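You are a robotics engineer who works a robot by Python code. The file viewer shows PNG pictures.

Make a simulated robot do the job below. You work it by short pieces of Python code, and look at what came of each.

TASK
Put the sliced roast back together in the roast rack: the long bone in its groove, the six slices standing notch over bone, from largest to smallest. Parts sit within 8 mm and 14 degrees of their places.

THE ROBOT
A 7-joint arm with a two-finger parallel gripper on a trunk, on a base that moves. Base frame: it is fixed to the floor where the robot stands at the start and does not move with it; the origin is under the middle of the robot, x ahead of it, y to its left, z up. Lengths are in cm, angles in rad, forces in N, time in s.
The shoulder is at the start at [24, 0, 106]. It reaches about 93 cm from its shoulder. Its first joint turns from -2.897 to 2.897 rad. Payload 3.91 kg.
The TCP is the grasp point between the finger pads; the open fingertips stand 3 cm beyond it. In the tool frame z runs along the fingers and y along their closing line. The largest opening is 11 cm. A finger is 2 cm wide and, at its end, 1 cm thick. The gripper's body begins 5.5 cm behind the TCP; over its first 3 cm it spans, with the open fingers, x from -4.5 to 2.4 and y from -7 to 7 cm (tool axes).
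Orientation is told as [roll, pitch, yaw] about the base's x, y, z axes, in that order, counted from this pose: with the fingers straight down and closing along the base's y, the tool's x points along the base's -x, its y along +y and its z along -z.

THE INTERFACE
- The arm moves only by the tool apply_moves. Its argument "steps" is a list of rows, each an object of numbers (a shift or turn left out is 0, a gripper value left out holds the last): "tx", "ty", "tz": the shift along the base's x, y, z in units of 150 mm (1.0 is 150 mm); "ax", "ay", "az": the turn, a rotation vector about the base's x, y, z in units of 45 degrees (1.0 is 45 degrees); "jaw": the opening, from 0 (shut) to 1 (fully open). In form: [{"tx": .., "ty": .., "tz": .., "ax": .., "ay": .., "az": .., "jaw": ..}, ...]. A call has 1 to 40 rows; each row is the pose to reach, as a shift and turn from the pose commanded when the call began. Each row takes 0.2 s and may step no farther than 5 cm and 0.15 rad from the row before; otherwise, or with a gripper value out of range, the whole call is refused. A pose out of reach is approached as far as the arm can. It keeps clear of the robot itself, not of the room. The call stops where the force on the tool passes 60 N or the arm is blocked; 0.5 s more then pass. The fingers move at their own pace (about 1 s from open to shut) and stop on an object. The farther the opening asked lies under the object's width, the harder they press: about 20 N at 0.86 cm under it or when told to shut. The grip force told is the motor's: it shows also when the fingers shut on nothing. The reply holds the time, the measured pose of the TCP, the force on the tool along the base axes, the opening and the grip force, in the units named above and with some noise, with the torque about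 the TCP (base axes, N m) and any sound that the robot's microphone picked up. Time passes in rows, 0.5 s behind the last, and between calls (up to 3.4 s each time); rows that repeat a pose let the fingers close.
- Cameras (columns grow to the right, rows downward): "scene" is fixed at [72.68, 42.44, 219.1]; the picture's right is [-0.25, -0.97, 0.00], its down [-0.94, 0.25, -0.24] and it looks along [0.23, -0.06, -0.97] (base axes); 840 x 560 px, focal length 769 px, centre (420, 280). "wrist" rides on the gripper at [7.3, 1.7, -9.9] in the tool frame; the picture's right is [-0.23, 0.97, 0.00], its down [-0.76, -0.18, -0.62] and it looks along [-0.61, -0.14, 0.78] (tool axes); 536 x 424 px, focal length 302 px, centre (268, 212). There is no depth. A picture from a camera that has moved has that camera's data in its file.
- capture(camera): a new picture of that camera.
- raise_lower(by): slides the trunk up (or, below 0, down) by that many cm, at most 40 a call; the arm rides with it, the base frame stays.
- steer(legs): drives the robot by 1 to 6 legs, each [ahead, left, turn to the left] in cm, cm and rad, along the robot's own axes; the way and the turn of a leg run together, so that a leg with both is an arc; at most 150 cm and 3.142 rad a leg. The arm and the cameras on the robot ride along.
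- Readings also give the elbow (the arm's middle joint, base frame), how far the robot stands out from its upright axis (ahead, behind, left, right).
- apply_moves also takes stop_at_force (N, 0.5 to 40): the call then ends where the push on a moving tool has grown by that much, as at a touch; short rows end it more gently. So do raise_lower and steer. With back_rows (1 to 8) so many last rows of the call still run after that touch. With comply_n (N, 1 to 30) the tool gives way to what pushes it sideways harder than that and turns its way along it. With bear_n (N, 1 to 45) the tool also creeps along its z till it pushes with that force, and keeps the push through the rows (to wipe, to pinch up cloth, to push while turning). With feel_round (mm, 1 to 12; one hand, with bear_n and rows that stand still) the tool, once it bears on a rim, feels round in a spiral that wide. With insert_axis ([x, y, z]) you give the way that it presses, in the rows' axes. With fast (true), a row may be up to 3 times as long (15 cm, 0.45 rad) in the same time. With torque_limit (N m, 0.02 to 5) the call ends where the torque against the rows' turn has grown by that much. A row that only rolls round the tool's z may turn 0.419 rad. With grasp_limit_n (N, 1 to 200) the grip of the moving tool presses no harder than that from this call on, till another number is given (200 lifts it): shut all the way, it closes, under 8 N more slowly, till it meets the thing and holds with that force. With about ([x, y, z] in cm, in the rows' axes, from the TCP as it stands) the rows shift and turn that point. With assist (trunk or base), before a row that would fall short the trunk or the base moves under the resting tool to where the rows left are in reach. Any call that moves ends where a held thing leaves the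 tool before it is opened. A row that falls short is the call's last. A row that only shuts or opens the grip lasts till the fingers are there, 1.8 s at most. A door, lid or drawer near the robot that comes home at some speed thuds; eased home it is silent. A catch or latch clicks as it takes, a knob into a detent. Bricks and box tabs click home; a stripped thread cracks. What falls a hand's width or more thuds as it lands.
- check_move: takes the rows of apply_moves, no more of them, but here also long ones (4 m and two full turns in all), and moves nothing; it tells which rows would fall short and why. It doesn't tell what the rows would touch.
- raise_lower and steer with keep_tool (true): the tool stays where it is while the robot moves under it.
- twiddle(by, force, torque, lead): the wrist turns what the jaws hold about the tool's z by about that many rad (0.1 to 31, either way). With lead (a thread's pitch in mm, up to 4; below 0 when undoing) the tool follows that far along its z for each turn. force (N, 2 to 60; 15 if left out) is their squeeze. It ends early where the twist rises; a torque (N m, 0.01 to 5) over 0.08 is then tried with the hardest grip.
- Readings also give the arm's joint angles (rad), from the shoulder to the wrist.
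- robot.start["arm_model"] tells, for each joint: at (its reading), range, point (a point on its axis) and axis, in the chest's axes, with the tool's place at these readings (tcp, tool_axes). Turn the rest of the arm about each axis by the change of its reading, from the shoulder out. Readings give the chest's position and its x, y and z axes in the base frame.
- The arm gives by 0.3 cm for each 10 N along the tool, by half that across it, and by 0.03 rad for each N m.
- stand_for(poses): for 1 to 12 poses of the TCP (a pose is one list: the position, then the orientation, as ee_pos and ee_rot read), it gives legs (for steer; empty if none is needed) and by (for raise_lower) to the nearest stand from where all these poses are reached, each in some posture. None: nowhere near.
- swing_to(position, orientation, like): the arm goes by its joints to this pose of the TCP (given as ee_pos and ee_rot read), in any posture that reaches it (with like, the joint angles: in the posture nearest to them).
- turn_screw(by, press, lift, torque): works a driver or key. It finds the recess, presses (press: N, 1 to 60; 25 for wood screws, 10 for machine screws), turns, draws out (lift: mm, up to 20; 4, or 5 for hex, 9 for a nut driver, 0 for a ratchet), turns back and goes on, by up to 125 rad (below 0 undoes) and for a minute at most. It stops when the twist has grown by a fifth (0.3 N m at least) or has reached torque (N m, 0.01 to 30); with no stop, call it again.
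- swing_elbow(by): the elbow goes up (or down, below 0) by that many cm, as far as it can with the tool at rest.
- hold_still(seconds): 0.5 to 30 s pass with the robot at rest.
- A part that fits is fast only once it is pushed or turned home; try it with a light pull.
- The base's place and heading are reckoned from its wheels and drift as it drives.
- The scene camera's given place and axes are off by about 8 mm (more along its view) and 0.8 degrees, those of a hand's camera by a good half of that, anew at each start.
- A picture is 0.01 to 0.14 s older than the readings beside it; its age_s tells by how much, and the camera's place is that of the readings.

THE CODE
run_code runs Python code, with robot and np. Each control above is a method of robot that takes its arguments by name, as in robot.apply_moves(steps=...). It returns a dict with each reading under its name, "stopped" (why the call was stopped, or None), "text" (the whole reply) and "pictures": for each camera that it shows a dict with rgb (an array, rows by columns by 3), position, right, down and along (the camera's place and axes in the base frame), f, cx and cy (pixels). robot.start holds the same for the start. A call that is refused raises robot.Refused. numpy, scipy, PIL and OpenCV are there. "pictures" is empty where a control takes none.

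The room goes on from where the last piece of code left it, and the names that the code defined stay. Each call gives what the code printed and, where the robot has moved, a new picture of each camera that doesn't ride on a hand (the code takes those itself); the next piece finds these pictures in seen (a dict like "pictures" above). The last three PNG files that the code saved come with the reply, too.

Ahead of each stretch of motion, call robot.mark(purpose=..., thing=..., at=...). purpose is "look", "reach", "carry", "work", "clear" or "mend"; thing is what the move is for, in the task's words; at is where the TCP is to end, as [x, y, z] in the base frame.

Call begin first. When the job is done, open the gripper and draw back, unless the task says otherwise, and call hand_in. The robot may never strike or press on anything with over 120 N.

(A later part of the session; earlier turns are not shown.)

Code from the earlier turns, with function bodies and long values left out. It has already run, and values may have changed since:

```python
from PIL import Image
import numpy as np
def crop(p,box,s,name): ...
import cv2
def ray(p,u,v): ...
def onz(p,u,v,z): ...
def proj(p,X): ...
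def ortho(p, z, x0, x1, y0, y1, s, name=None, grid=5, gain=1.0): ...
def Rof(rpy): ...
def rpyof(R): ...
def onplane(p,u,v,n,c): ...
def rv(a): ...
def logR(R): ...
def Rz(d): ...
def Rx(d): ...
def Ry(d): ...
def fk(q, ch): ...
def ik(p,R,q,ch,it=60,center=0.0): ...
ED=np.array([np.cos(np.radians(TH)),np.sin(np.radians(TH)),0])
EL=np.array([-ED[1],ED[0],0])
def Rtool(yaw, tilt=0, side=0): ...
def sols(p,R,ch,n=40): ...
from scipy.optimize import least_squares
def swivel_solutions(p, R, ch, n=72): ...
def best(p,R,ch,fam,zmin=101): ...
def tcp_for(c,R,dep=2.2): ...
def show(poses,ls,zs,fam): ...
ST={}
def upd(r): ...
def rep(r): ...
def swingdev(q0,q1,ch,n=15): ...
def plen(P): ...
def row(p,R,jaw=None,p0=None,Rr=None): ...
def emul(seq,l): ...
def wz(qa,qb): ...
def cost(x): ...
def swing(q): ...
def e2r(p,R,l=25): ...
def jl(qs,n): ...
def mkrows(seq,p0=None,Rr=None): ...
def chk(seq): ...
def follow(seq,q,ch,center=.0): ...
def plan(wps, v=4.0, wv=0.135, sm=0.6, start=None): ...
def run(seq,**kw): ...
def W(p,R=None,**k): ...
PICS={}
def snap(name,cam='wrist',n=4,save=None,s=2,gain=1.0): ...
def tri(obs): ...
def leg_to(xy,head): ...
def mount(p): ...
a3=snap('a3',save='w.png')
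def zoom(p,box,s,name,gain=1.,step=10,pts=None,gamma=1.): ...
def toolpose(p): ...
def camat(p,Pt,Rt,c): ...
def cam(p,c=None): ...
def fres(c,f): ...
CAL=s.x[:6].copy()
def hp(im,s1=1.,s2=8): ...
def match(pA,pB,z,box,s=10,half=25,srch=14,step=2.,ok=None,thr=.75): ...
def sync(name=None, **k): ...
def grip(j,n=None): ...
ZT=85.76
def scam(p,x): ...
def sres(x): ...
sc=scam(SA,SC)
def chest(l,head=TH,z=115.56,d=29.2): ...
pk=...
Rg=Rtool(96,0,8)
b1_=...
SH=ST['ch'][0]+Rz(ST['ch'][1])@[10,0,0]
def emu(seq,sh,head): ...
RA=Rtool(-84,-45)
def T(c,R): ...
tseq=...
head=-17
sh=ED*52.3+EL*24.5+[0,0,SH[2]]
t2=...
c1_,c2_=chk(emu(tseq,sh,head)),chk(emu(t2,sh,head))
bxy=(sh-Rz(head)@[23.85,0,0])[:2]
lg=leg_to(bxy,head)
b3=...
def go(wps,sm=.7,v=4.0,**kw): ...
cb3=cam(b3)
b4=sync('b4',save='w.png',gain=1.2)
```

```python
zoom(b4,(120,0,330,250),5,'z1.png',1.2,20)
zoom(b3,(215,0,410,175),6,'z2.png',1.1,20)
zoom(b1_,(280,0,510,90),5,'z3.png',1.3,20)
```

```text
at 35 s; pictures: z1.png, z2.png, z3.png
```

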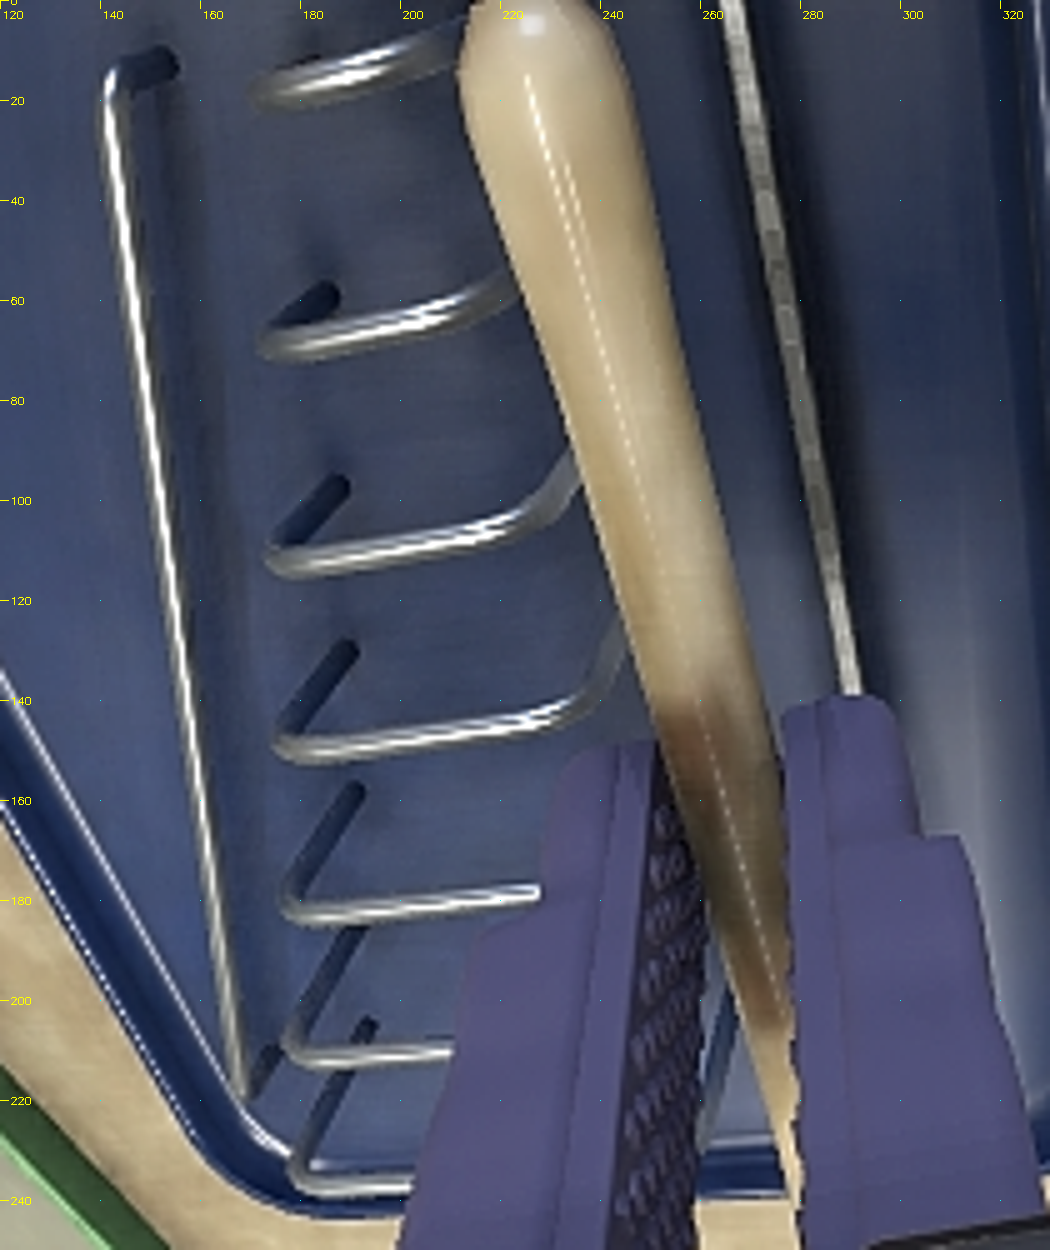

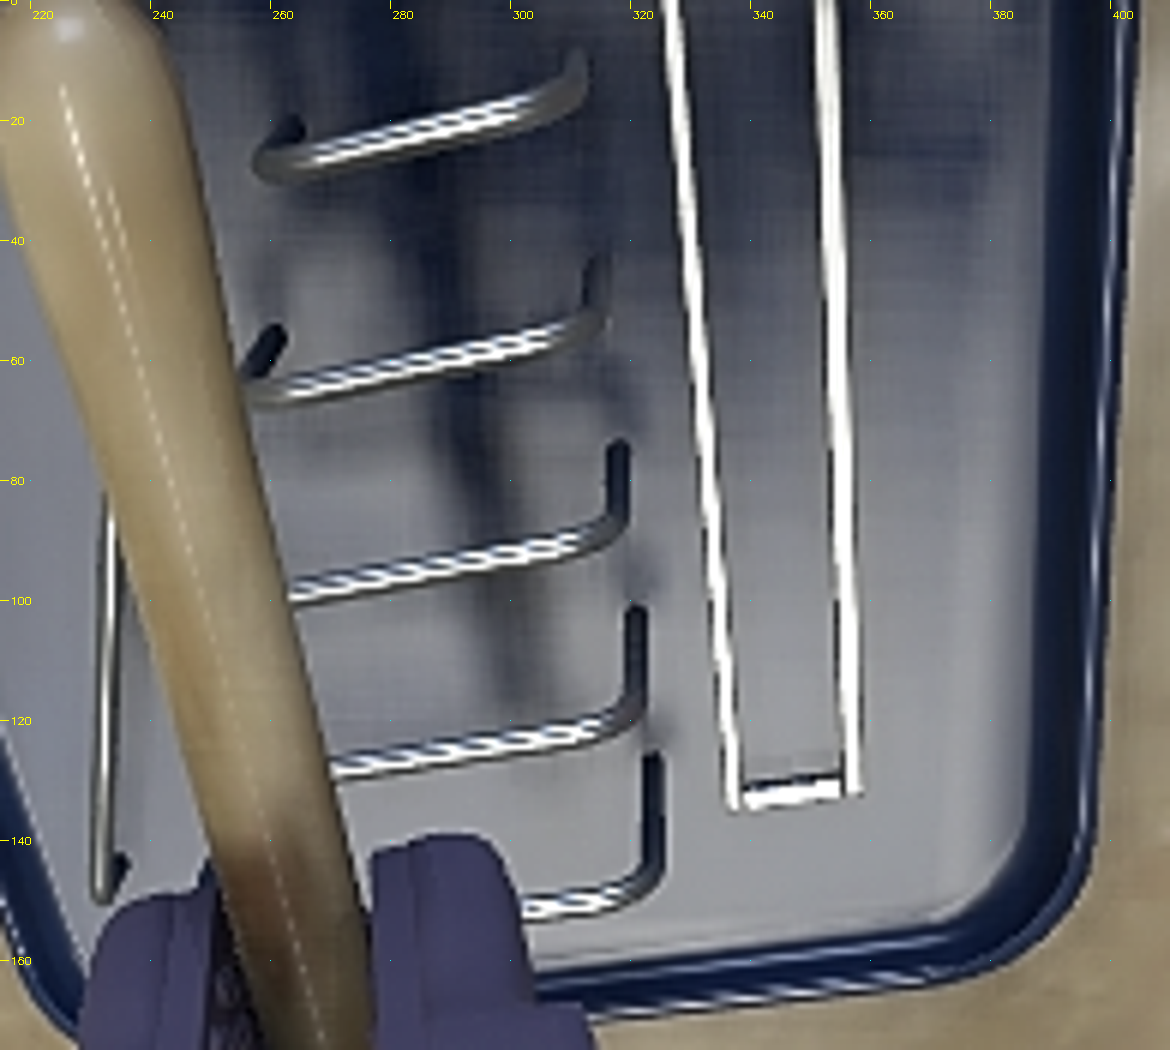

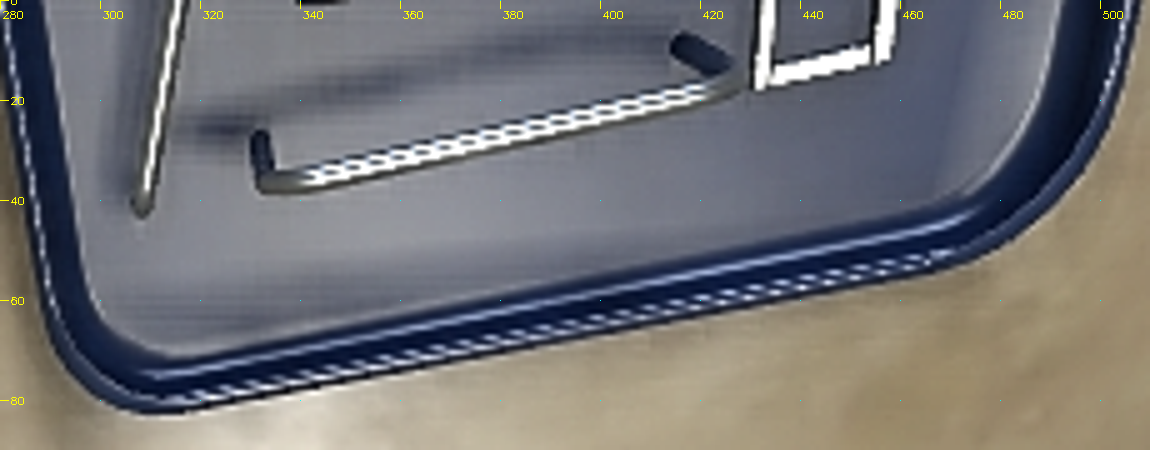

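```python
RN=['x','y','yaw','z','gl','gw','gh','pitch','a0','un','uf0','uf6','h0','h6','ru0','ru6','ra0','ra6','rh0','rh6']
RK=dict(x=71.2,y=-3.3,yaw=5.8,z=86.1,gl=7.3,gw=.85,gh=.5,pitch=2.22,a0=0,un=2.05,uf0=8.6,uf6=4.1,h0=4.1,h6=2.7,ru0=10.6,ru6=5.7,ra0=7.2,ra6=-6.8,rh0=1.8,rh6=1.8)
def rw(k,u,a,z): return np.array([k['x'],k['y'],k['z']])+Rz(k['yaw'])@np.array([u,a,z])
def relem(k,n):
    if n[0] in'NFT':
        i=int(n[1]);s=i/6; a=k['a0']+(3-i)*k['pitch']; uf=k['uf0']+(k['uf6']-k['uf0'])*s; h=k['h0']+(k['h6']-k['h0'])*s
        if n[0]=='N': return [rw(k,k['un'],a,0)]
        if n[0]=='F': return [rw(k,uf,a,0)]
        return [rw(k,k['un'],a,h),rw(k,uf,a,h)]
    return {'r0':[rw(k,k['ru0'],k['ra0'],0)],'r6':[rw(k,k['ru6'],k['ra6'],0)],'rt':[rw(k,k['ru0'],k['ra0'],k['rh0']),rw(k,k['ru6'],k['ra6'],k['rh6'])],
     'gi':[rw(k,k['gw'],k['gl'],k['gh']),rw(k,k['gw'],-k['gl'],k['gh'])],'go':[rw(k,-k['gw'],k['gl'],k['gh']),rw(k,-k['gw'],-k['gl'],k['gh'])],
     'ge':[rw(k,-k['gw'],k['gl'],k['gh']),rw(k,k['gw'],k['gl'],k['gh'])],'gs':[rw(k,-k['gw'],-k['gl'],k['gh']),rw(k,k['gw'],-k['gl'],k['gh'])],
     'gef':[rw(k,-k['gw'],k['gl']-.12,0),rw(k,k['gw'],k['gl']-.12,0)]}[n]
ROBS={'b4':[('F5',185,59.2),('F4',187.4,97.4),('F3',189.4,130),('F2',191,158.2),('F0',193.6,205),('T6',180,17.6),('T6',196,13.8),('T5',182,68.6),('T5',206,63.2),('T4',182,112.6),('T4',218,106.2),('T3',184,150),('T3',226,144),('T2',186,182.6),('T2',226,178.4),('T1',186,212.2),('T1',209,210.2),('T0',187,237.2),('T0',201,237),('r6',152.4,12.6),('rt',142.8,30),('rt',167.2,210),('r0',174.4,211),('go',267.2,2),('go',290,137)],
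'b3':[('N4',310.8,10.3),('N3',314.5,44.7),('N2',318,75),('N1',321,102.5),('N0',323.8,127.2),('F4',263.7,21.3),('F3',260.7,56),('T4',268.3,25.8),('T4',300,18.3),('T3',265,65.2),('T3',305,57),('T2',265,99.2),('T2',308.3,91.2),('T1',271.7,128),('T1',311.7,122.2),('T0',303.3,151.8),('T0',315,150.2),('rt',233.7,86.7),('rt',232.2,145),('r0',235,144.2),('gi',327,.8),('gi',337.2,131.7),('go',352.7,.8),('go',357,130),('ge',347,132.7),('gef',347,129.3)],
'b1':[('F0',332,27.8),('N0',416.4,8.8),('T0',344,35.4),('T0',416,19.4),('rt',315.2,2),('rt',309,38),('gi',433.4,1),('go',457.4,1),('ge',444,13.2)]}
PSIG={'b1':[.5,.5,.06,.002,.002,.01]}
def avgpose(p):
    P1,R1=toolpose(p);P2,R2=p['ee']; return (P1+P2)/2,rv(logR(R2@R1.T)/2)@R1
def camd(name,c,d):
    P,R=avgpose(PICS[name]); return camat(PICS[name],P+d[:3],rv(d[3:])@R,c)
def rres(pc,k,obs):
    o=[]
    for n,u,v in obs:
        e=proj(pc,np.array(relem(k,n)))
        if len(e)==1:o+=list(e[0]-[u,v])
        else: t=(e[1]-e[0])/np.linalg.norm(e[1]-e[0]); o.append(t[0]*(v-e[0][1])-t[1]*(u-e[0][0]))
    return np.array(o)
def fitrack():
    global RK,CAL,DP
    names=list(ROBS); x0=np.r_[[RK[n] for n in RN],CAL,0,.07,0,np.zeros(6*len(names))]; N=len(RN)
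    def f(x):
        k=dict(zip(RN,x[:N])); c=x[N:N+6]; o=[fres(c,x[N+6:N+9]),[(k['a0'])/.1,(k['gl']-7.3)/.1]]
        for i,n in enumerate(names):
            d=x[N+9+6*i:N+15+6*i]; o+=[rres(camd(n,c,d),k,ROBS[n])/.5,d/PSIG.get(n,[.05,.05,.05,.0015,.0015,.0015])]
        return np.concatenate(o)
    s=least_squares(f,x0,loss='soft_l1',f_scale=2); RK=dict(zip(RN,s.x[:N])); CAL=s.x[N:N+6]; sd=np.sqrt(np.diag(np.linalg.inv(s.jac.T@s.jac)))
    DP={n:s.x[N+9+6*i:N+15+6*i] for i,n in enumerate(names)}
    print(' '.join('%s=%.2f(%.2f)'%(n,RK[n],e) for n,e in zip(RN,sd))); print('cal',CAL.round(4),s.x[N+6:N+9].round(2))
    for n in names: e=rres(camd(n,CAL,DP[n]),RK,ROBS[n]); print(n,DP[n].round(3),'rms %.2f max %.1f'%(e.std(),abs(e).max()))
fitrack()
```

```text
x=71.12(0.06) y=-3.32(0.13) yaw=5.03(0.21) z=86.34(0.21) gl=7.31(0.08) gw=0.85(0.02) gh=0.28(0.10) pitch=2.21(0.02) a0=-0.01(0.08) un=1.98(0.03) uf0=8.46(0.07) uf6=3.97(0.05) h0=4.05(0.06) h6=2.16(0.12) ru0=10.48(0.08) ru6=5.69(0.07) ra0=7.08(0.09) ra6=-7.05(0.12) rh0=1.37(0.12) rh6=1.43(0.09)
cal [ 0.0206 -0.1351 -0.4501 -0.0021 -0.0005 -0.0037] [-0.02  0.08  0.01]
b4 [ 0.002 -0.009 -0.001 -0.     0.     0.001] rms 0.20 max 0.5
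b3 [-0.001  0.013  0.003  0.    -0.    -0.001] rms 0.20 max 0.4
b1 [-0.114 -0.36  -0.002 -0.     0.    -0.004] rms 0.12 max 0.3
at 35 s; pictures: none, as the robot has not moved
```

```python
ct=camat(a3,np.zeros(3),np.eye(3),CAL)
for uv in[(298.6,137.4),(312,134),(321,139),(328,162),(339,162),(348,192),(368,236),(204,185),(191,191),(182,216),(166,262)]: print(uv,onplane(ct,*uv,[1,0,0],1.).round(2))
# bone in hand
for uv in[(228,17)]: print(onplane(ct,*uv,[0,0,1],2.62).round(2))
print(onplane(ct,212,17,[0,0,1],2.62).round(2),onplane(ct,245,17,[0,0,1],2.62).round(2),onplane(ct,249.5,140,[0,0,1],2.62).round(2),onplane(ct,272.5,140,[0,0,1],2.62).round(2))
for ln in(12,16,20):
    R=Rtool(95.3,0,ln); print(ln,chk([([70.3,-3.4,93],R),(rw(RK,0,0,.6)-R[:,2]*2.62,R),([69.5,-3.4,96],R)]))
```

```text
(298.6, 137.4) [1.   1.69 2.96]
(312, 134) [1.   2.33 3.02]
(321, 139) [1.   2.66 2.32]
(328, 162) [1.   2.64 0.23]
(339, 162) [1.   3.04 0.07]
(348, 192) [ 1.    2.97 -1.95]
(368, 236) [ 1.    3.07 -4.14]
(204, 185) [ 1.   -2.57  0.36]
(191, 191) [ 1.   -3.1   0.09]
(182, 216) [ 1.   -3.12 -1.56]
(166, 262) [ 1.   -3.12 -3.85]
[ 6.34 -0.05  2.62]
[ 6.47 -0.62  2.62] [6.21 0.55 2.62] [ 1.54 -0.54  2.62] [1.31 0.49 2.62]
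12 every row is in reach
16 every row is in reach
20 every row is in reach
at 35 s; pictures: scene
```

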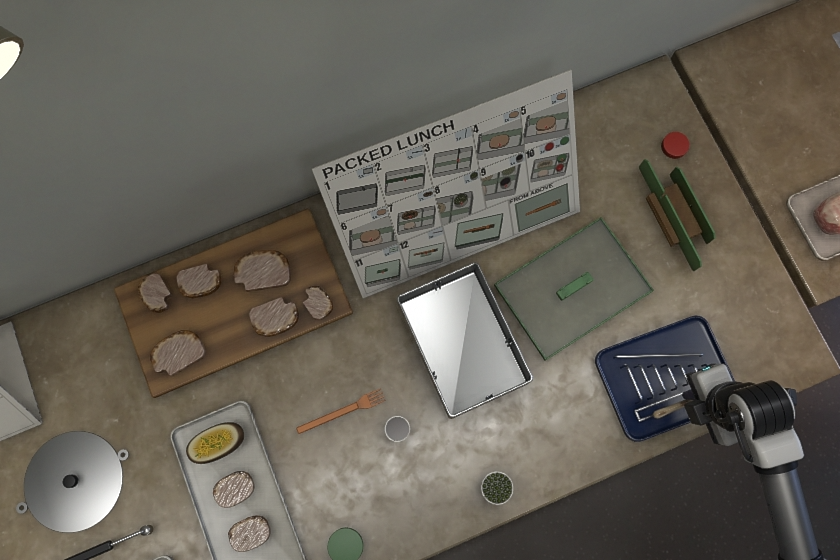

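```python
def sync(name=None,**k):
    p=snap(name or 'tmp',**k); ST['p'],ST['R']=avgpose(p); return p
sync()
Rg=Rtool(90+5.3,0,10); g=rw(RK,0,0,.62)-Rg[:,2]*2.62-Rg[:,0]*.1
r=go([W(g+[-.25,0,2.2],Rg,v=1.5),W(g+[0,0,.6],Rg,v=.5),W(g-[0,0,.35],Rg,v=.3)],sm=.5,stop_at_force=2.5)
b5=sync('b5',save='w.png',gain=1.2); print(ST['p'],g)
```

```text
11 rows
stop: stopped in row 10: the force on the tool changed by as much as was asked; the commanded pose now lies on the row's line, as far along as the tool got | p [70.69, -3.2, 89.96] rot [-0.175, 0.004, 1.661] | F [0.3, -0.1, 0.4] M [0.03, -0.01, 0.01] | open 1.07 grip 12.4 
 q [1.861, 1.283, -1.562, 2.161, -1.792, 1.562, 1.457] elbow [31.72, 0.67, 105.05] base [24.99, 38.55, -0.304] chest [38.26, 34.58, 115.2]
[70.60422907 -3.17489175 89.99409837] [70.65836777 -3.26644373 89.54263699]
at 39 s; pictures: scene, w.png
```

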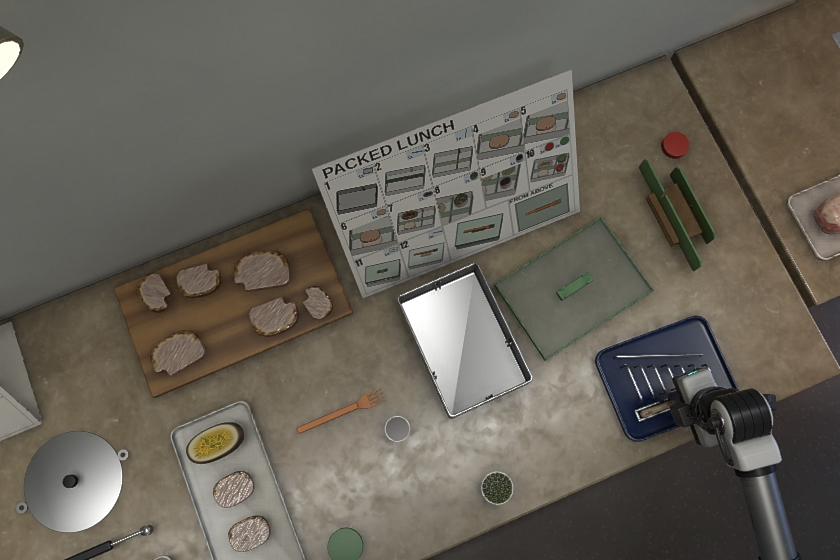

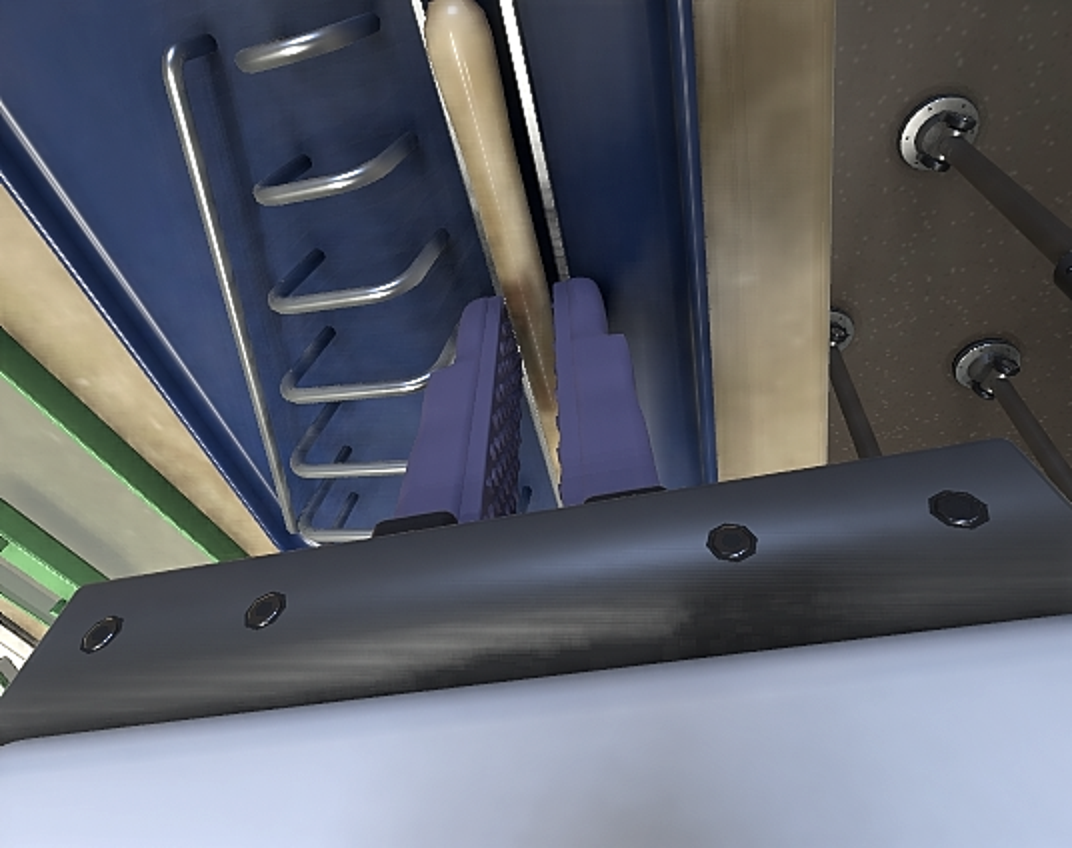

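```python
zoom(b5,(70,0,300,280),4,'z1.png',1.3,20)
```

```text
at 39 s; pictures: z1.png
```

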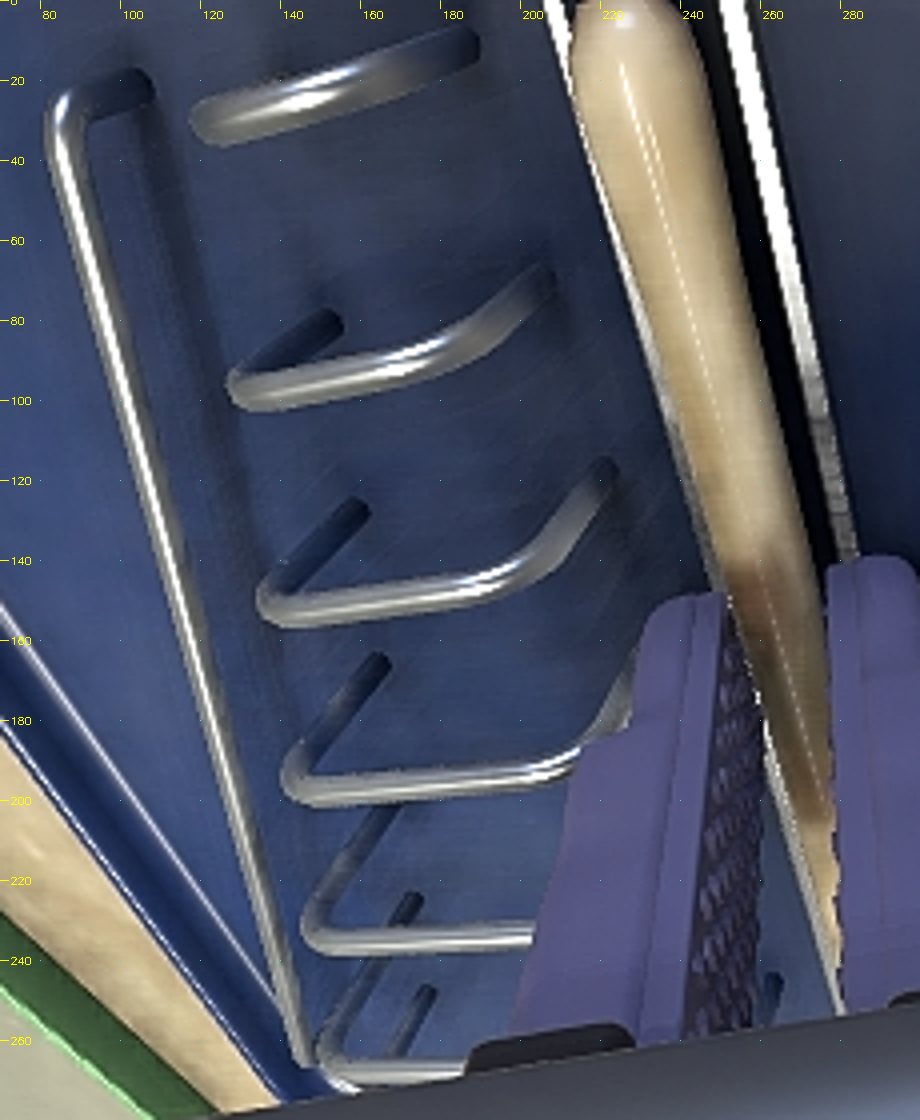

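```python
def cv(L,x0,y0,s): return [(n,x0+u/s,y0+v/s) for n,u,v in L]
ROBS['b5']=cv([('N6',460,47),('N5',537,283),('N4',603,472),('N0',773,982),('F5',327,324),('F4',356,511),('F3',378,664),('F1',413,901),('F0',427,993),
('T6',260,111),('T6',340,88),('T5',290,386),('T5',400,361),('T4',320,607),('T4',460,588),('T3',340,791),('T3',520,778),('T2',360,941),('T2',520,936),('T1',380,1071),('T1',455,1071),
('r6',133,87),('rt',75,200),('rt',288,1000),('go',734,10),('go',846,545),('gi',556,10)],70,0,4)
fitrack()
bc=ST['p']+ST['R']@[.1,0,2.62]; print(Rz(-RK['yaw'])@(bc-rw(RK,0,0,0)))
```

```text
x=71.12(0.04) y=-3.35(0.10) yaw=5.02(0.18) z=86.48(0.14) gl=7.29(0.08) gw=0.84(0.01) gh=0.23(0.06) pitch=2.20(0.01) a0=0.01(0.08) un=1.98(0.02) uf0=8.43(0.05) uf6=3.93(0.04) h0=4.00(0.04) h6=2.08(0.07) ru0=10.43(0.06) ru6=5.66(0.04) ra0=7.06(0.09) ra6=-7.00(0.09) rh0=1.39(0.07) rh6=1.38(0.04)
cal [ 3.540e-02 -1.039e-01 -4.343e-01 -3.000e-04 -1.900e-03 -3.000e-03] [-0.02  0.08  0.01]
b4 [ 0.01   0.001  0.014  0.    -0.     0.001] rms 0.23 max 0.5
b3 [-0.02   0.004  0.006  0.     0.    -0.001] rms 0.21 max 0.5
b1 [-0.177 -0.402 -0.001 -0.     0.    -0.004] rms 0.11 max 0.2
b5 [ 0.012 -0.001 -0.019 -0.    -0.    -0.   ] rms 0.31 max 1.0
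[-0.04404822  0.10699209  0.93279992]
at 39 s; pictures: none, as the robot has not moved
```

```python
robot.mark(purpose='clear',thing='the long bone',at=[69.5,-3.3,97])
r=grip(1.6)
b6=sync('b6',save='w2.png',gain=1.2)
Rc=ST['R']; p0=ST['p'].copy()
r=go([W(p0-Rc[:,2]*3+[-.1,0,0],v=1.5),W(p0-Rc[:,2]*6.5+[-.1,0,0],v=2.5)],sm=.5)
b7=sync('b7',save='w.png',gain=1.2)
```

```text
stop: None | p [70.73, -3.18, 89.95] rot [-0.173, 0.004, 1.661] | F [-0.1, -0.7, 0.2] M [-0.01, -0.03, 0.02] | open 1.58 grip 0.1 
 q [1.859, 1.283, -1.562, 2.159, -1.791, 1.564, 1.457] elbow [31.71, 0.59, 105.01] base [25.0, 38.55, -0.304] chest [38.31, 34.58, 115.2]
5 rows
stop: None | p [69.62, -3.17, 96.25] rot [-0.175, 0.003, 1.659] | F [0.0, -0.8, -0.4] M [-0.01, 0.0, 0.0] | open 1.58 grip 0.0 
 q [1.864, 1.363, -1.424, 2.187, -1.646, 1.634, 1.475] elbow [30.69, 0.56, 108.37] base [24.99, 38.55, -0.304] chest [38.27, 34.58, 115.2]
at 41 s; pictures: scene, w2.png, w.png
```

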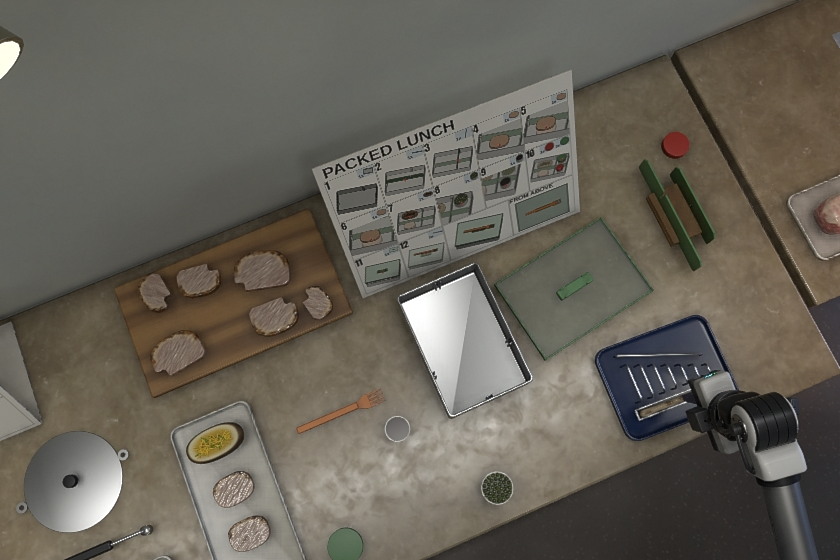

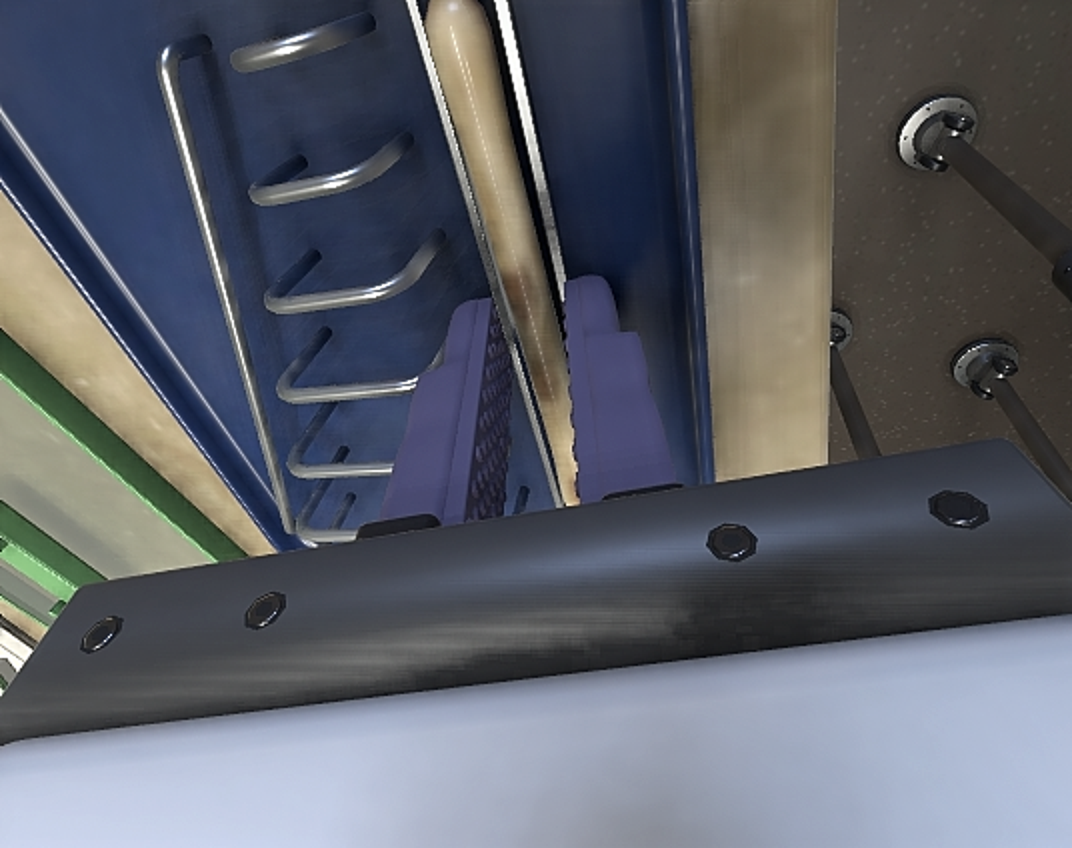

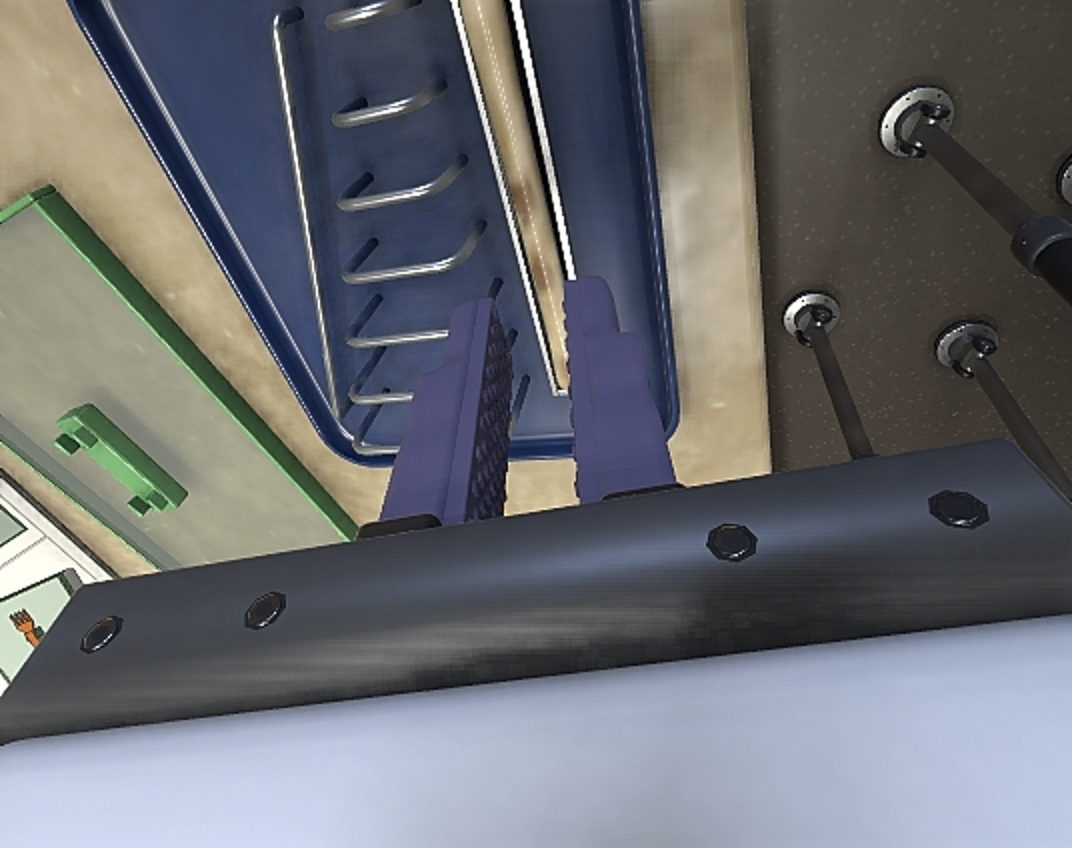

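```python
robot.mark(purpose='reach',thing='the largest slice',at=[110.3,60.5,90.5])
RA1=Rtool(175,-12)
r=go([W([76,6,103],Rtool(108,0,4),jaw=4),W([92,45,106],Rtool(160,-6),jaw=11),W([106,59.5,103],RA1)],sm=1.0)
c1p=sync('c1',save='w.png',gain=1.2); snap('s4','scene')
```

```text
22 rows
stop: None | p [105.97, 59.53, 102.95] rot [0.003, 0.203, 3.059] | F [1.1, -0.2, 0.0] M [-0.03, 0.03, 0.01] | open 10.86 grip 0.1 
 q [-0.127, 1.74, -1.578, 1.309, -1.595, 1.541, 1.218] elbow [83.61, 28.81, 121.23] base [24.99, 38.55, -0.304] chest [38.4, 34.54, 115.16]
at 46 s; pictures: scene, w.png
```

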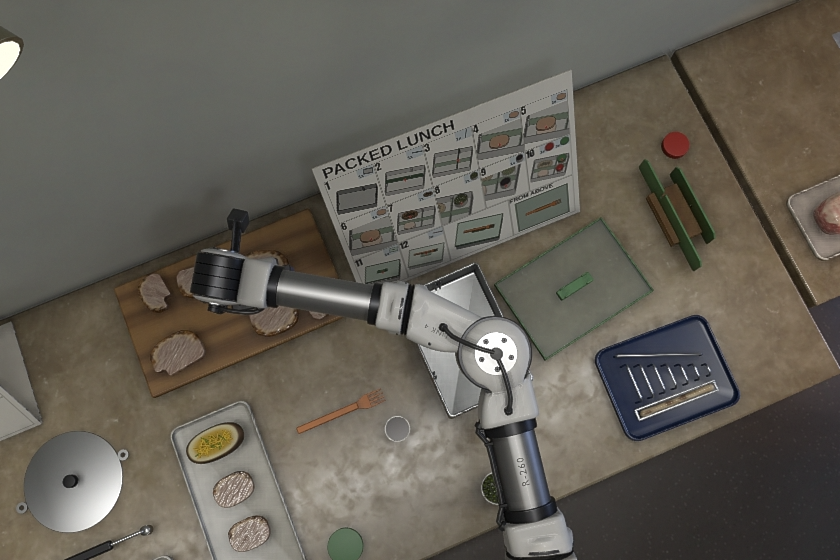

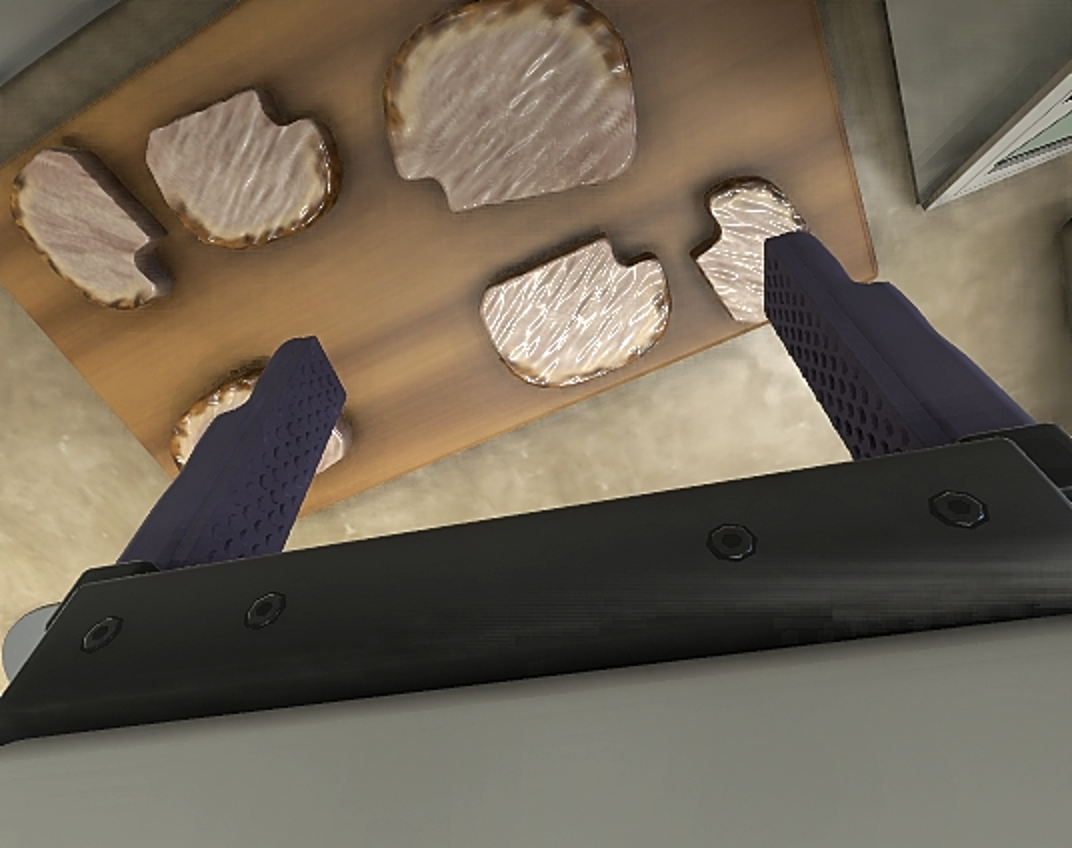

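```python
def C(name): return camd(name,CAL,np.zeros(6))
ortho(C('c1'),88.9,92,124,44,90,28,'o.png',5,1.3)
zoom(C('c1'),(0,30,190,170),6,'z1.png',1.5,20)
crop(PICS['s4'],(180,195,300,325),7,'s.png')
```

```text
at 46 s; pictures: o.png, z1.png, s.png
```

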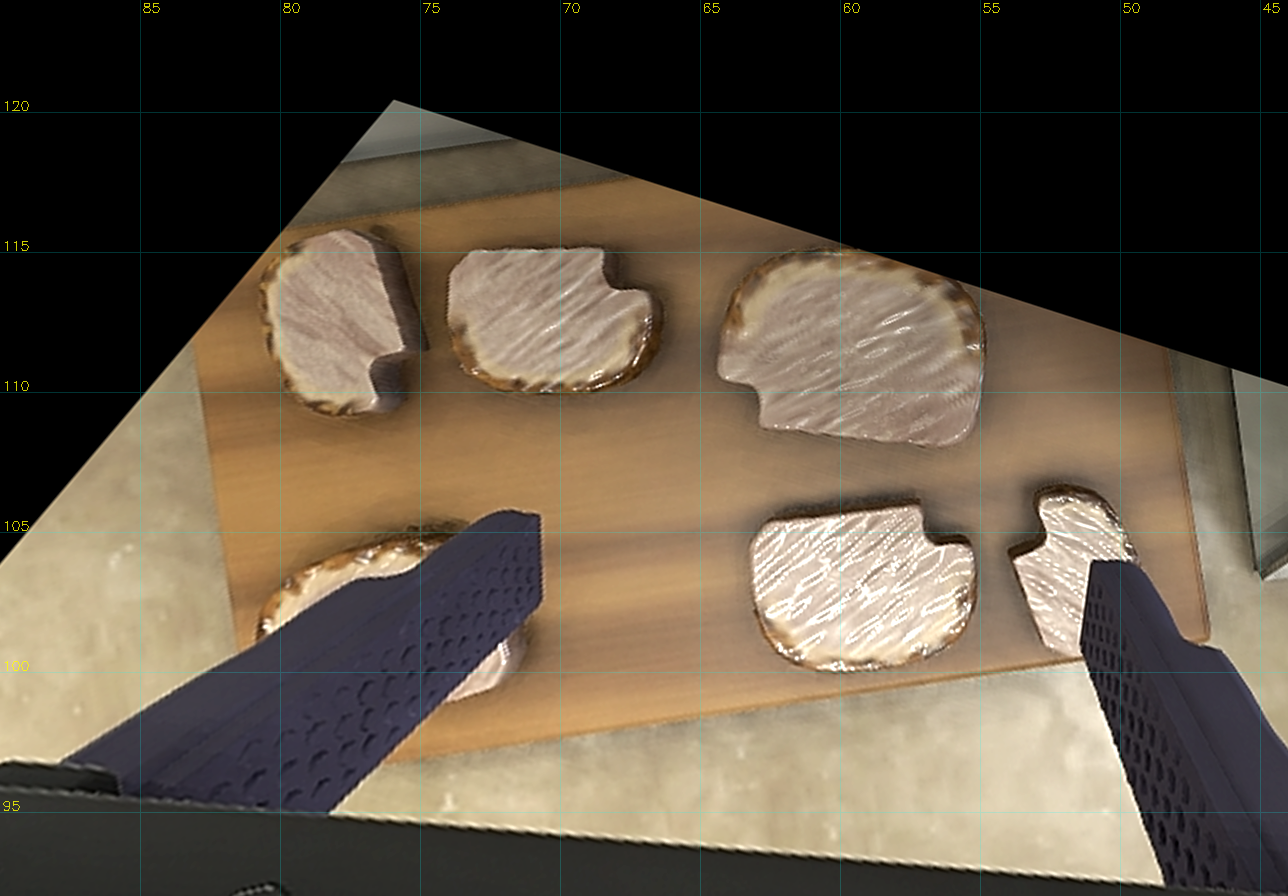

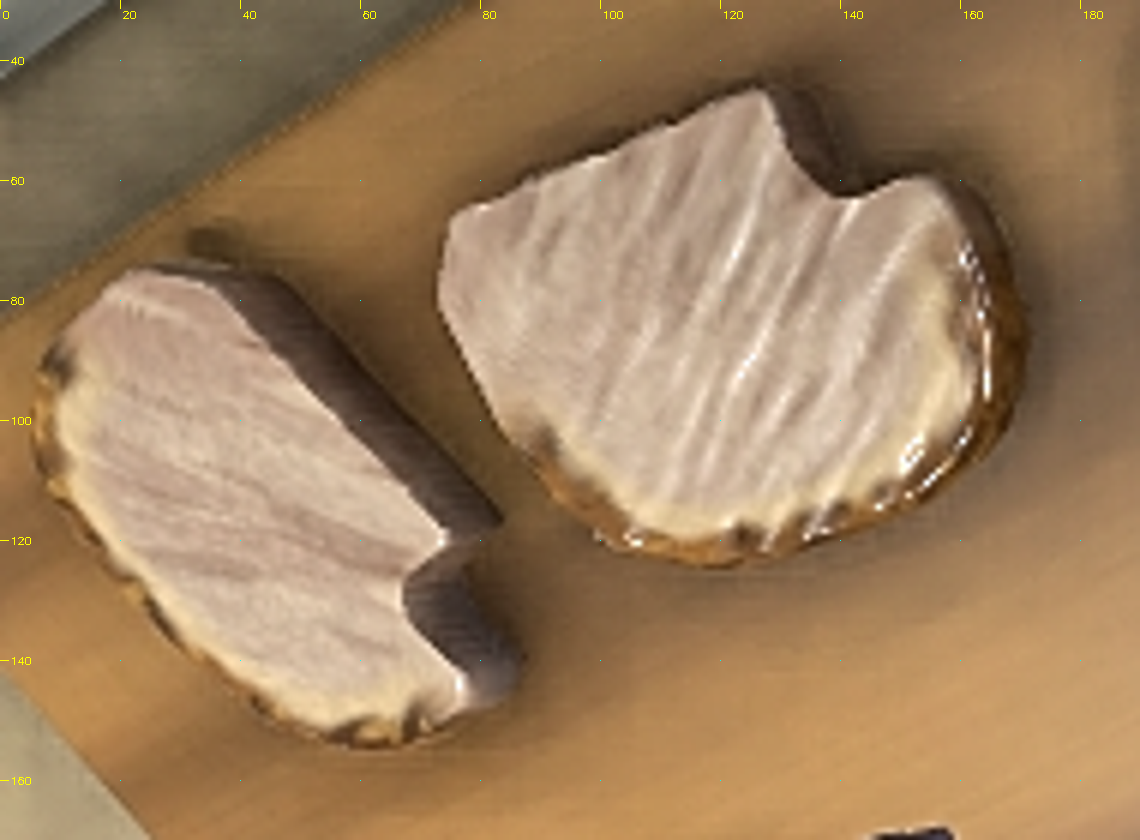

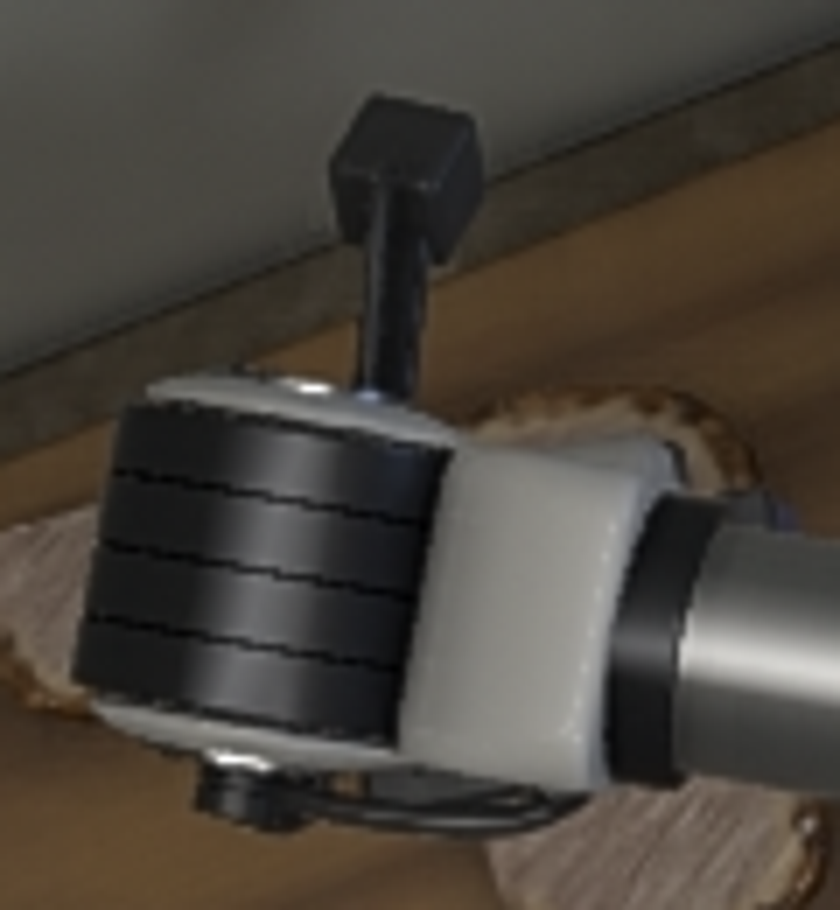

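```python
RA1=Rtool(173.3,-12); tip=np.array([111.35,59.55,87.7])
r=go([W(tip-RA1[:,2]*(3+4.5),RA1,jaw=11,v=2.5)])
sync('c2',save='w.png',gain=1.2)
cA,cB=C('c1'),C('c2')
for nm,box in[('A',(108.5,115,55,64)),('D',(109.5,115.5,66.5,74.5))]:
    mm=match(cA,cB,88.9,box,s=20,half=18,srch=10,step=.7,thr=.7)
    Xs=np.array([tri([(cA,*m[0]),(cB,*m[1])])[0] for m in mm]); print(nm,len(mm),np.round(Xs[:,2],2) if len(mm) else '')
```

```text
6 rows
stop: None | p [109.69, 59.56, 95.3] rot [-0.003, 0.216, 3.023] | F [0.8, -0.4, -0.3] M [-0.02, -0.02, 0.0] | open 10.86 grip 0.1 
 q [-0.19, 1.632, -1.662, 1.157, -1.676, 1.426, 1.176] elbow [84.07, 30.68, 116.77] base [24.99, 38.55, -0.304] chest [38.4, 34.54, 115.16]
A 26 [88.13 88.28 88.32 88.31 88.48 88.46 88.67 88.74 88.99 85.76 87.45 88.7
 87.39 88.1  88.67 88.84 89.51 88.36 88.69 89.08 88.86 88.9  89.18 88.79
 88.51 88.47]
D 36 [88.98 89.2  89.11 89.09 89.05 89.03 88.97 88.83 89.02 89.21 89.31 89.5
 89.04 88.92 88.98 88.89 89.03 89.05 89.01 89.03 89.02 88.64 88.91 88.95
 89.09 89.18 88.99 88.67 88.67 88.64 86.94 89.09 89.11 89.12 89.22 89.24]
at 47 s; pictures: scene, w.png
```

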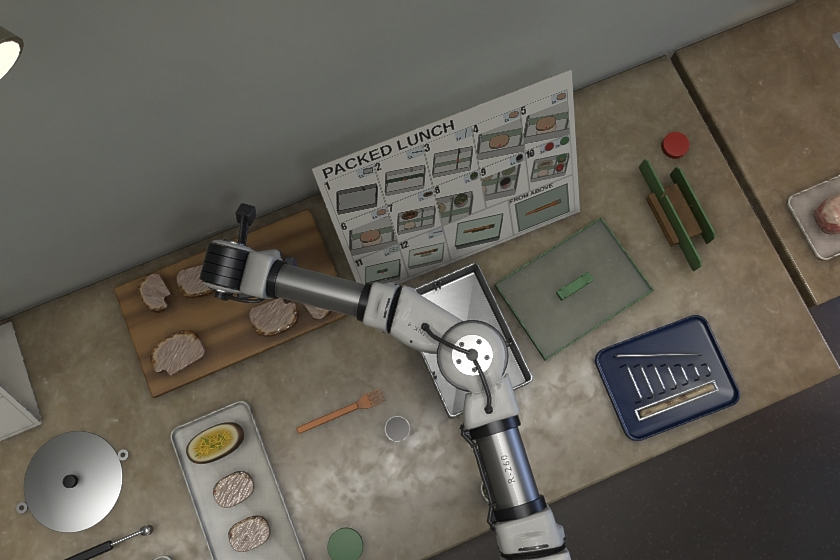

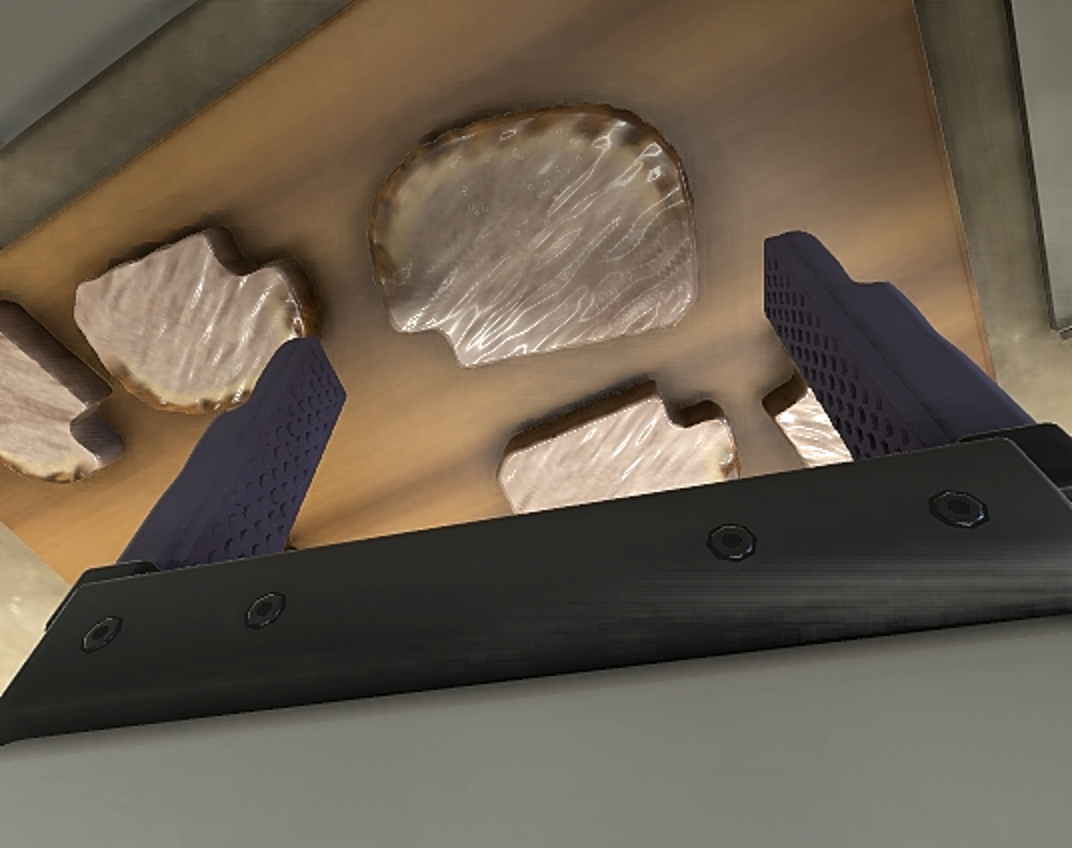

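```python
for n,a,b in[('Acorner',(455,211),(468,366)),('Ccorner',(605,238),(660,396)),('Dcorner',(254,90),(204,231)),('Ecorner',(150,240),(88,404))]:
    print(n,tri([(cA,a[0]/2,a[1]/2),(cB,b[0]/2,b[1]/2)]))
for z in(87.2,87.4,87.6,87.8):
    l1=[onz(cA,u/2,v/2,z) for u,v in[(243,0),(0,170)]]; l2=[onz(cB,u/2,v/2,z) for u,v in[(357,0),(0,250)]]
    r1=[onz(cA,u/2,v/2,z) for u,v in[(818,0),(875,265)]]; r2=[onz(cB,u/2,v/2,z) for u,v in[(915,0),(990,365)]]
    print(z,np.round([p@ED for p in l1+l2],2),np.round([p@EL for p in r1+r2],2))
def sframe(p,z,c,ang,s=70,ext=(6,5),name=None,gain=1.3):
    # top view in a slice's own frame: crust (direction ang) up, centre c
    v=Rz(ang)@[1,0,0]; u=Rz(ang)@[0,-1,0]; W_,H_=int(2*ext[0]*s),int(2*ext[1]*s)
    X=np.array([c[0],c[1],z])+((np.arange(W_)+.5)/s-ext[0])[None,:,None]*u+(ext[1]-(np.arange(H_)+.5)/s)[:,None,None]*v
    uv=proj(p,X).astype(np.float32); im=np.clip(cv2.remap(p['rgb'],uv[...,0]-.5,uv[...,1]-.5,cv2.INTER_CUBIC)*gain,0,255).astype(np.uint8); ov=im.copy()
    for k in range(-int(ext[0]),int(ext[0])+1):
        x=int((k+ext[0])*s); cv2.line(ov,(x,0),(x,H_),(0,255,255) if k else (255,0,0),1); cv2.putText(im,str(k),(x+2,12),0,.45,(255,255,0),1)
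    for k in range(-int(ext[1]),int(ext[1])+1):
        y=int((ext[1]-k)*s); cv2.line(ov,(0,y),(W_,y),(0,255,255) if k else (255,0,0),1); cv2.putText(im,str(k),(2,y-2),0,.45,(255,255,0),1)
    im=cv2.addWeighted(im,.7,ov,.3,0)
    if name: Image.fromarray(im).save(name)
    return im
sframe(cB,88.9,[111.35,59.55],-6.7,100,name='o.png',gain=1.5)
zoom(cB,(240,175,420,260),7,'z1.png',1.2,20)
```

```text
Acorner (array([108.72891364,  62.75187631,  88.59984979]), [[0.5, 0.0], [-0.7, 0.0]])
Ccorner (array([105.99932339,  57.142771  ,  89.13501092]), [[0.6, -0.2], [-0.8, 0.2]])
Dcorner (array([115.20664433,  68.67646281,  88.50071461]), [[-0.7, -0.5], [0.9, 0.5]])
Ecorner (array([111.56033064,  75.78215082,  88.66737049]), [[-0.7, -0.4], [1.0, 0.4]])
87.2 [127.02 126.93 127.08 127.18] [30.34 30.54 30.33 30.48]
87.4 [126.96 126.86 127.03 127.12] [30.42 30.61 30.42 30.57]
87.6 [126.89 126.8  126.97 127.07] [30.49 30.68 30.52 30.66]
87.8 [126.83 126.74 126.92 127.01] [30.56 30.75 30.61 30.76]
at 47 s; pictures: o.png, z1.png
```

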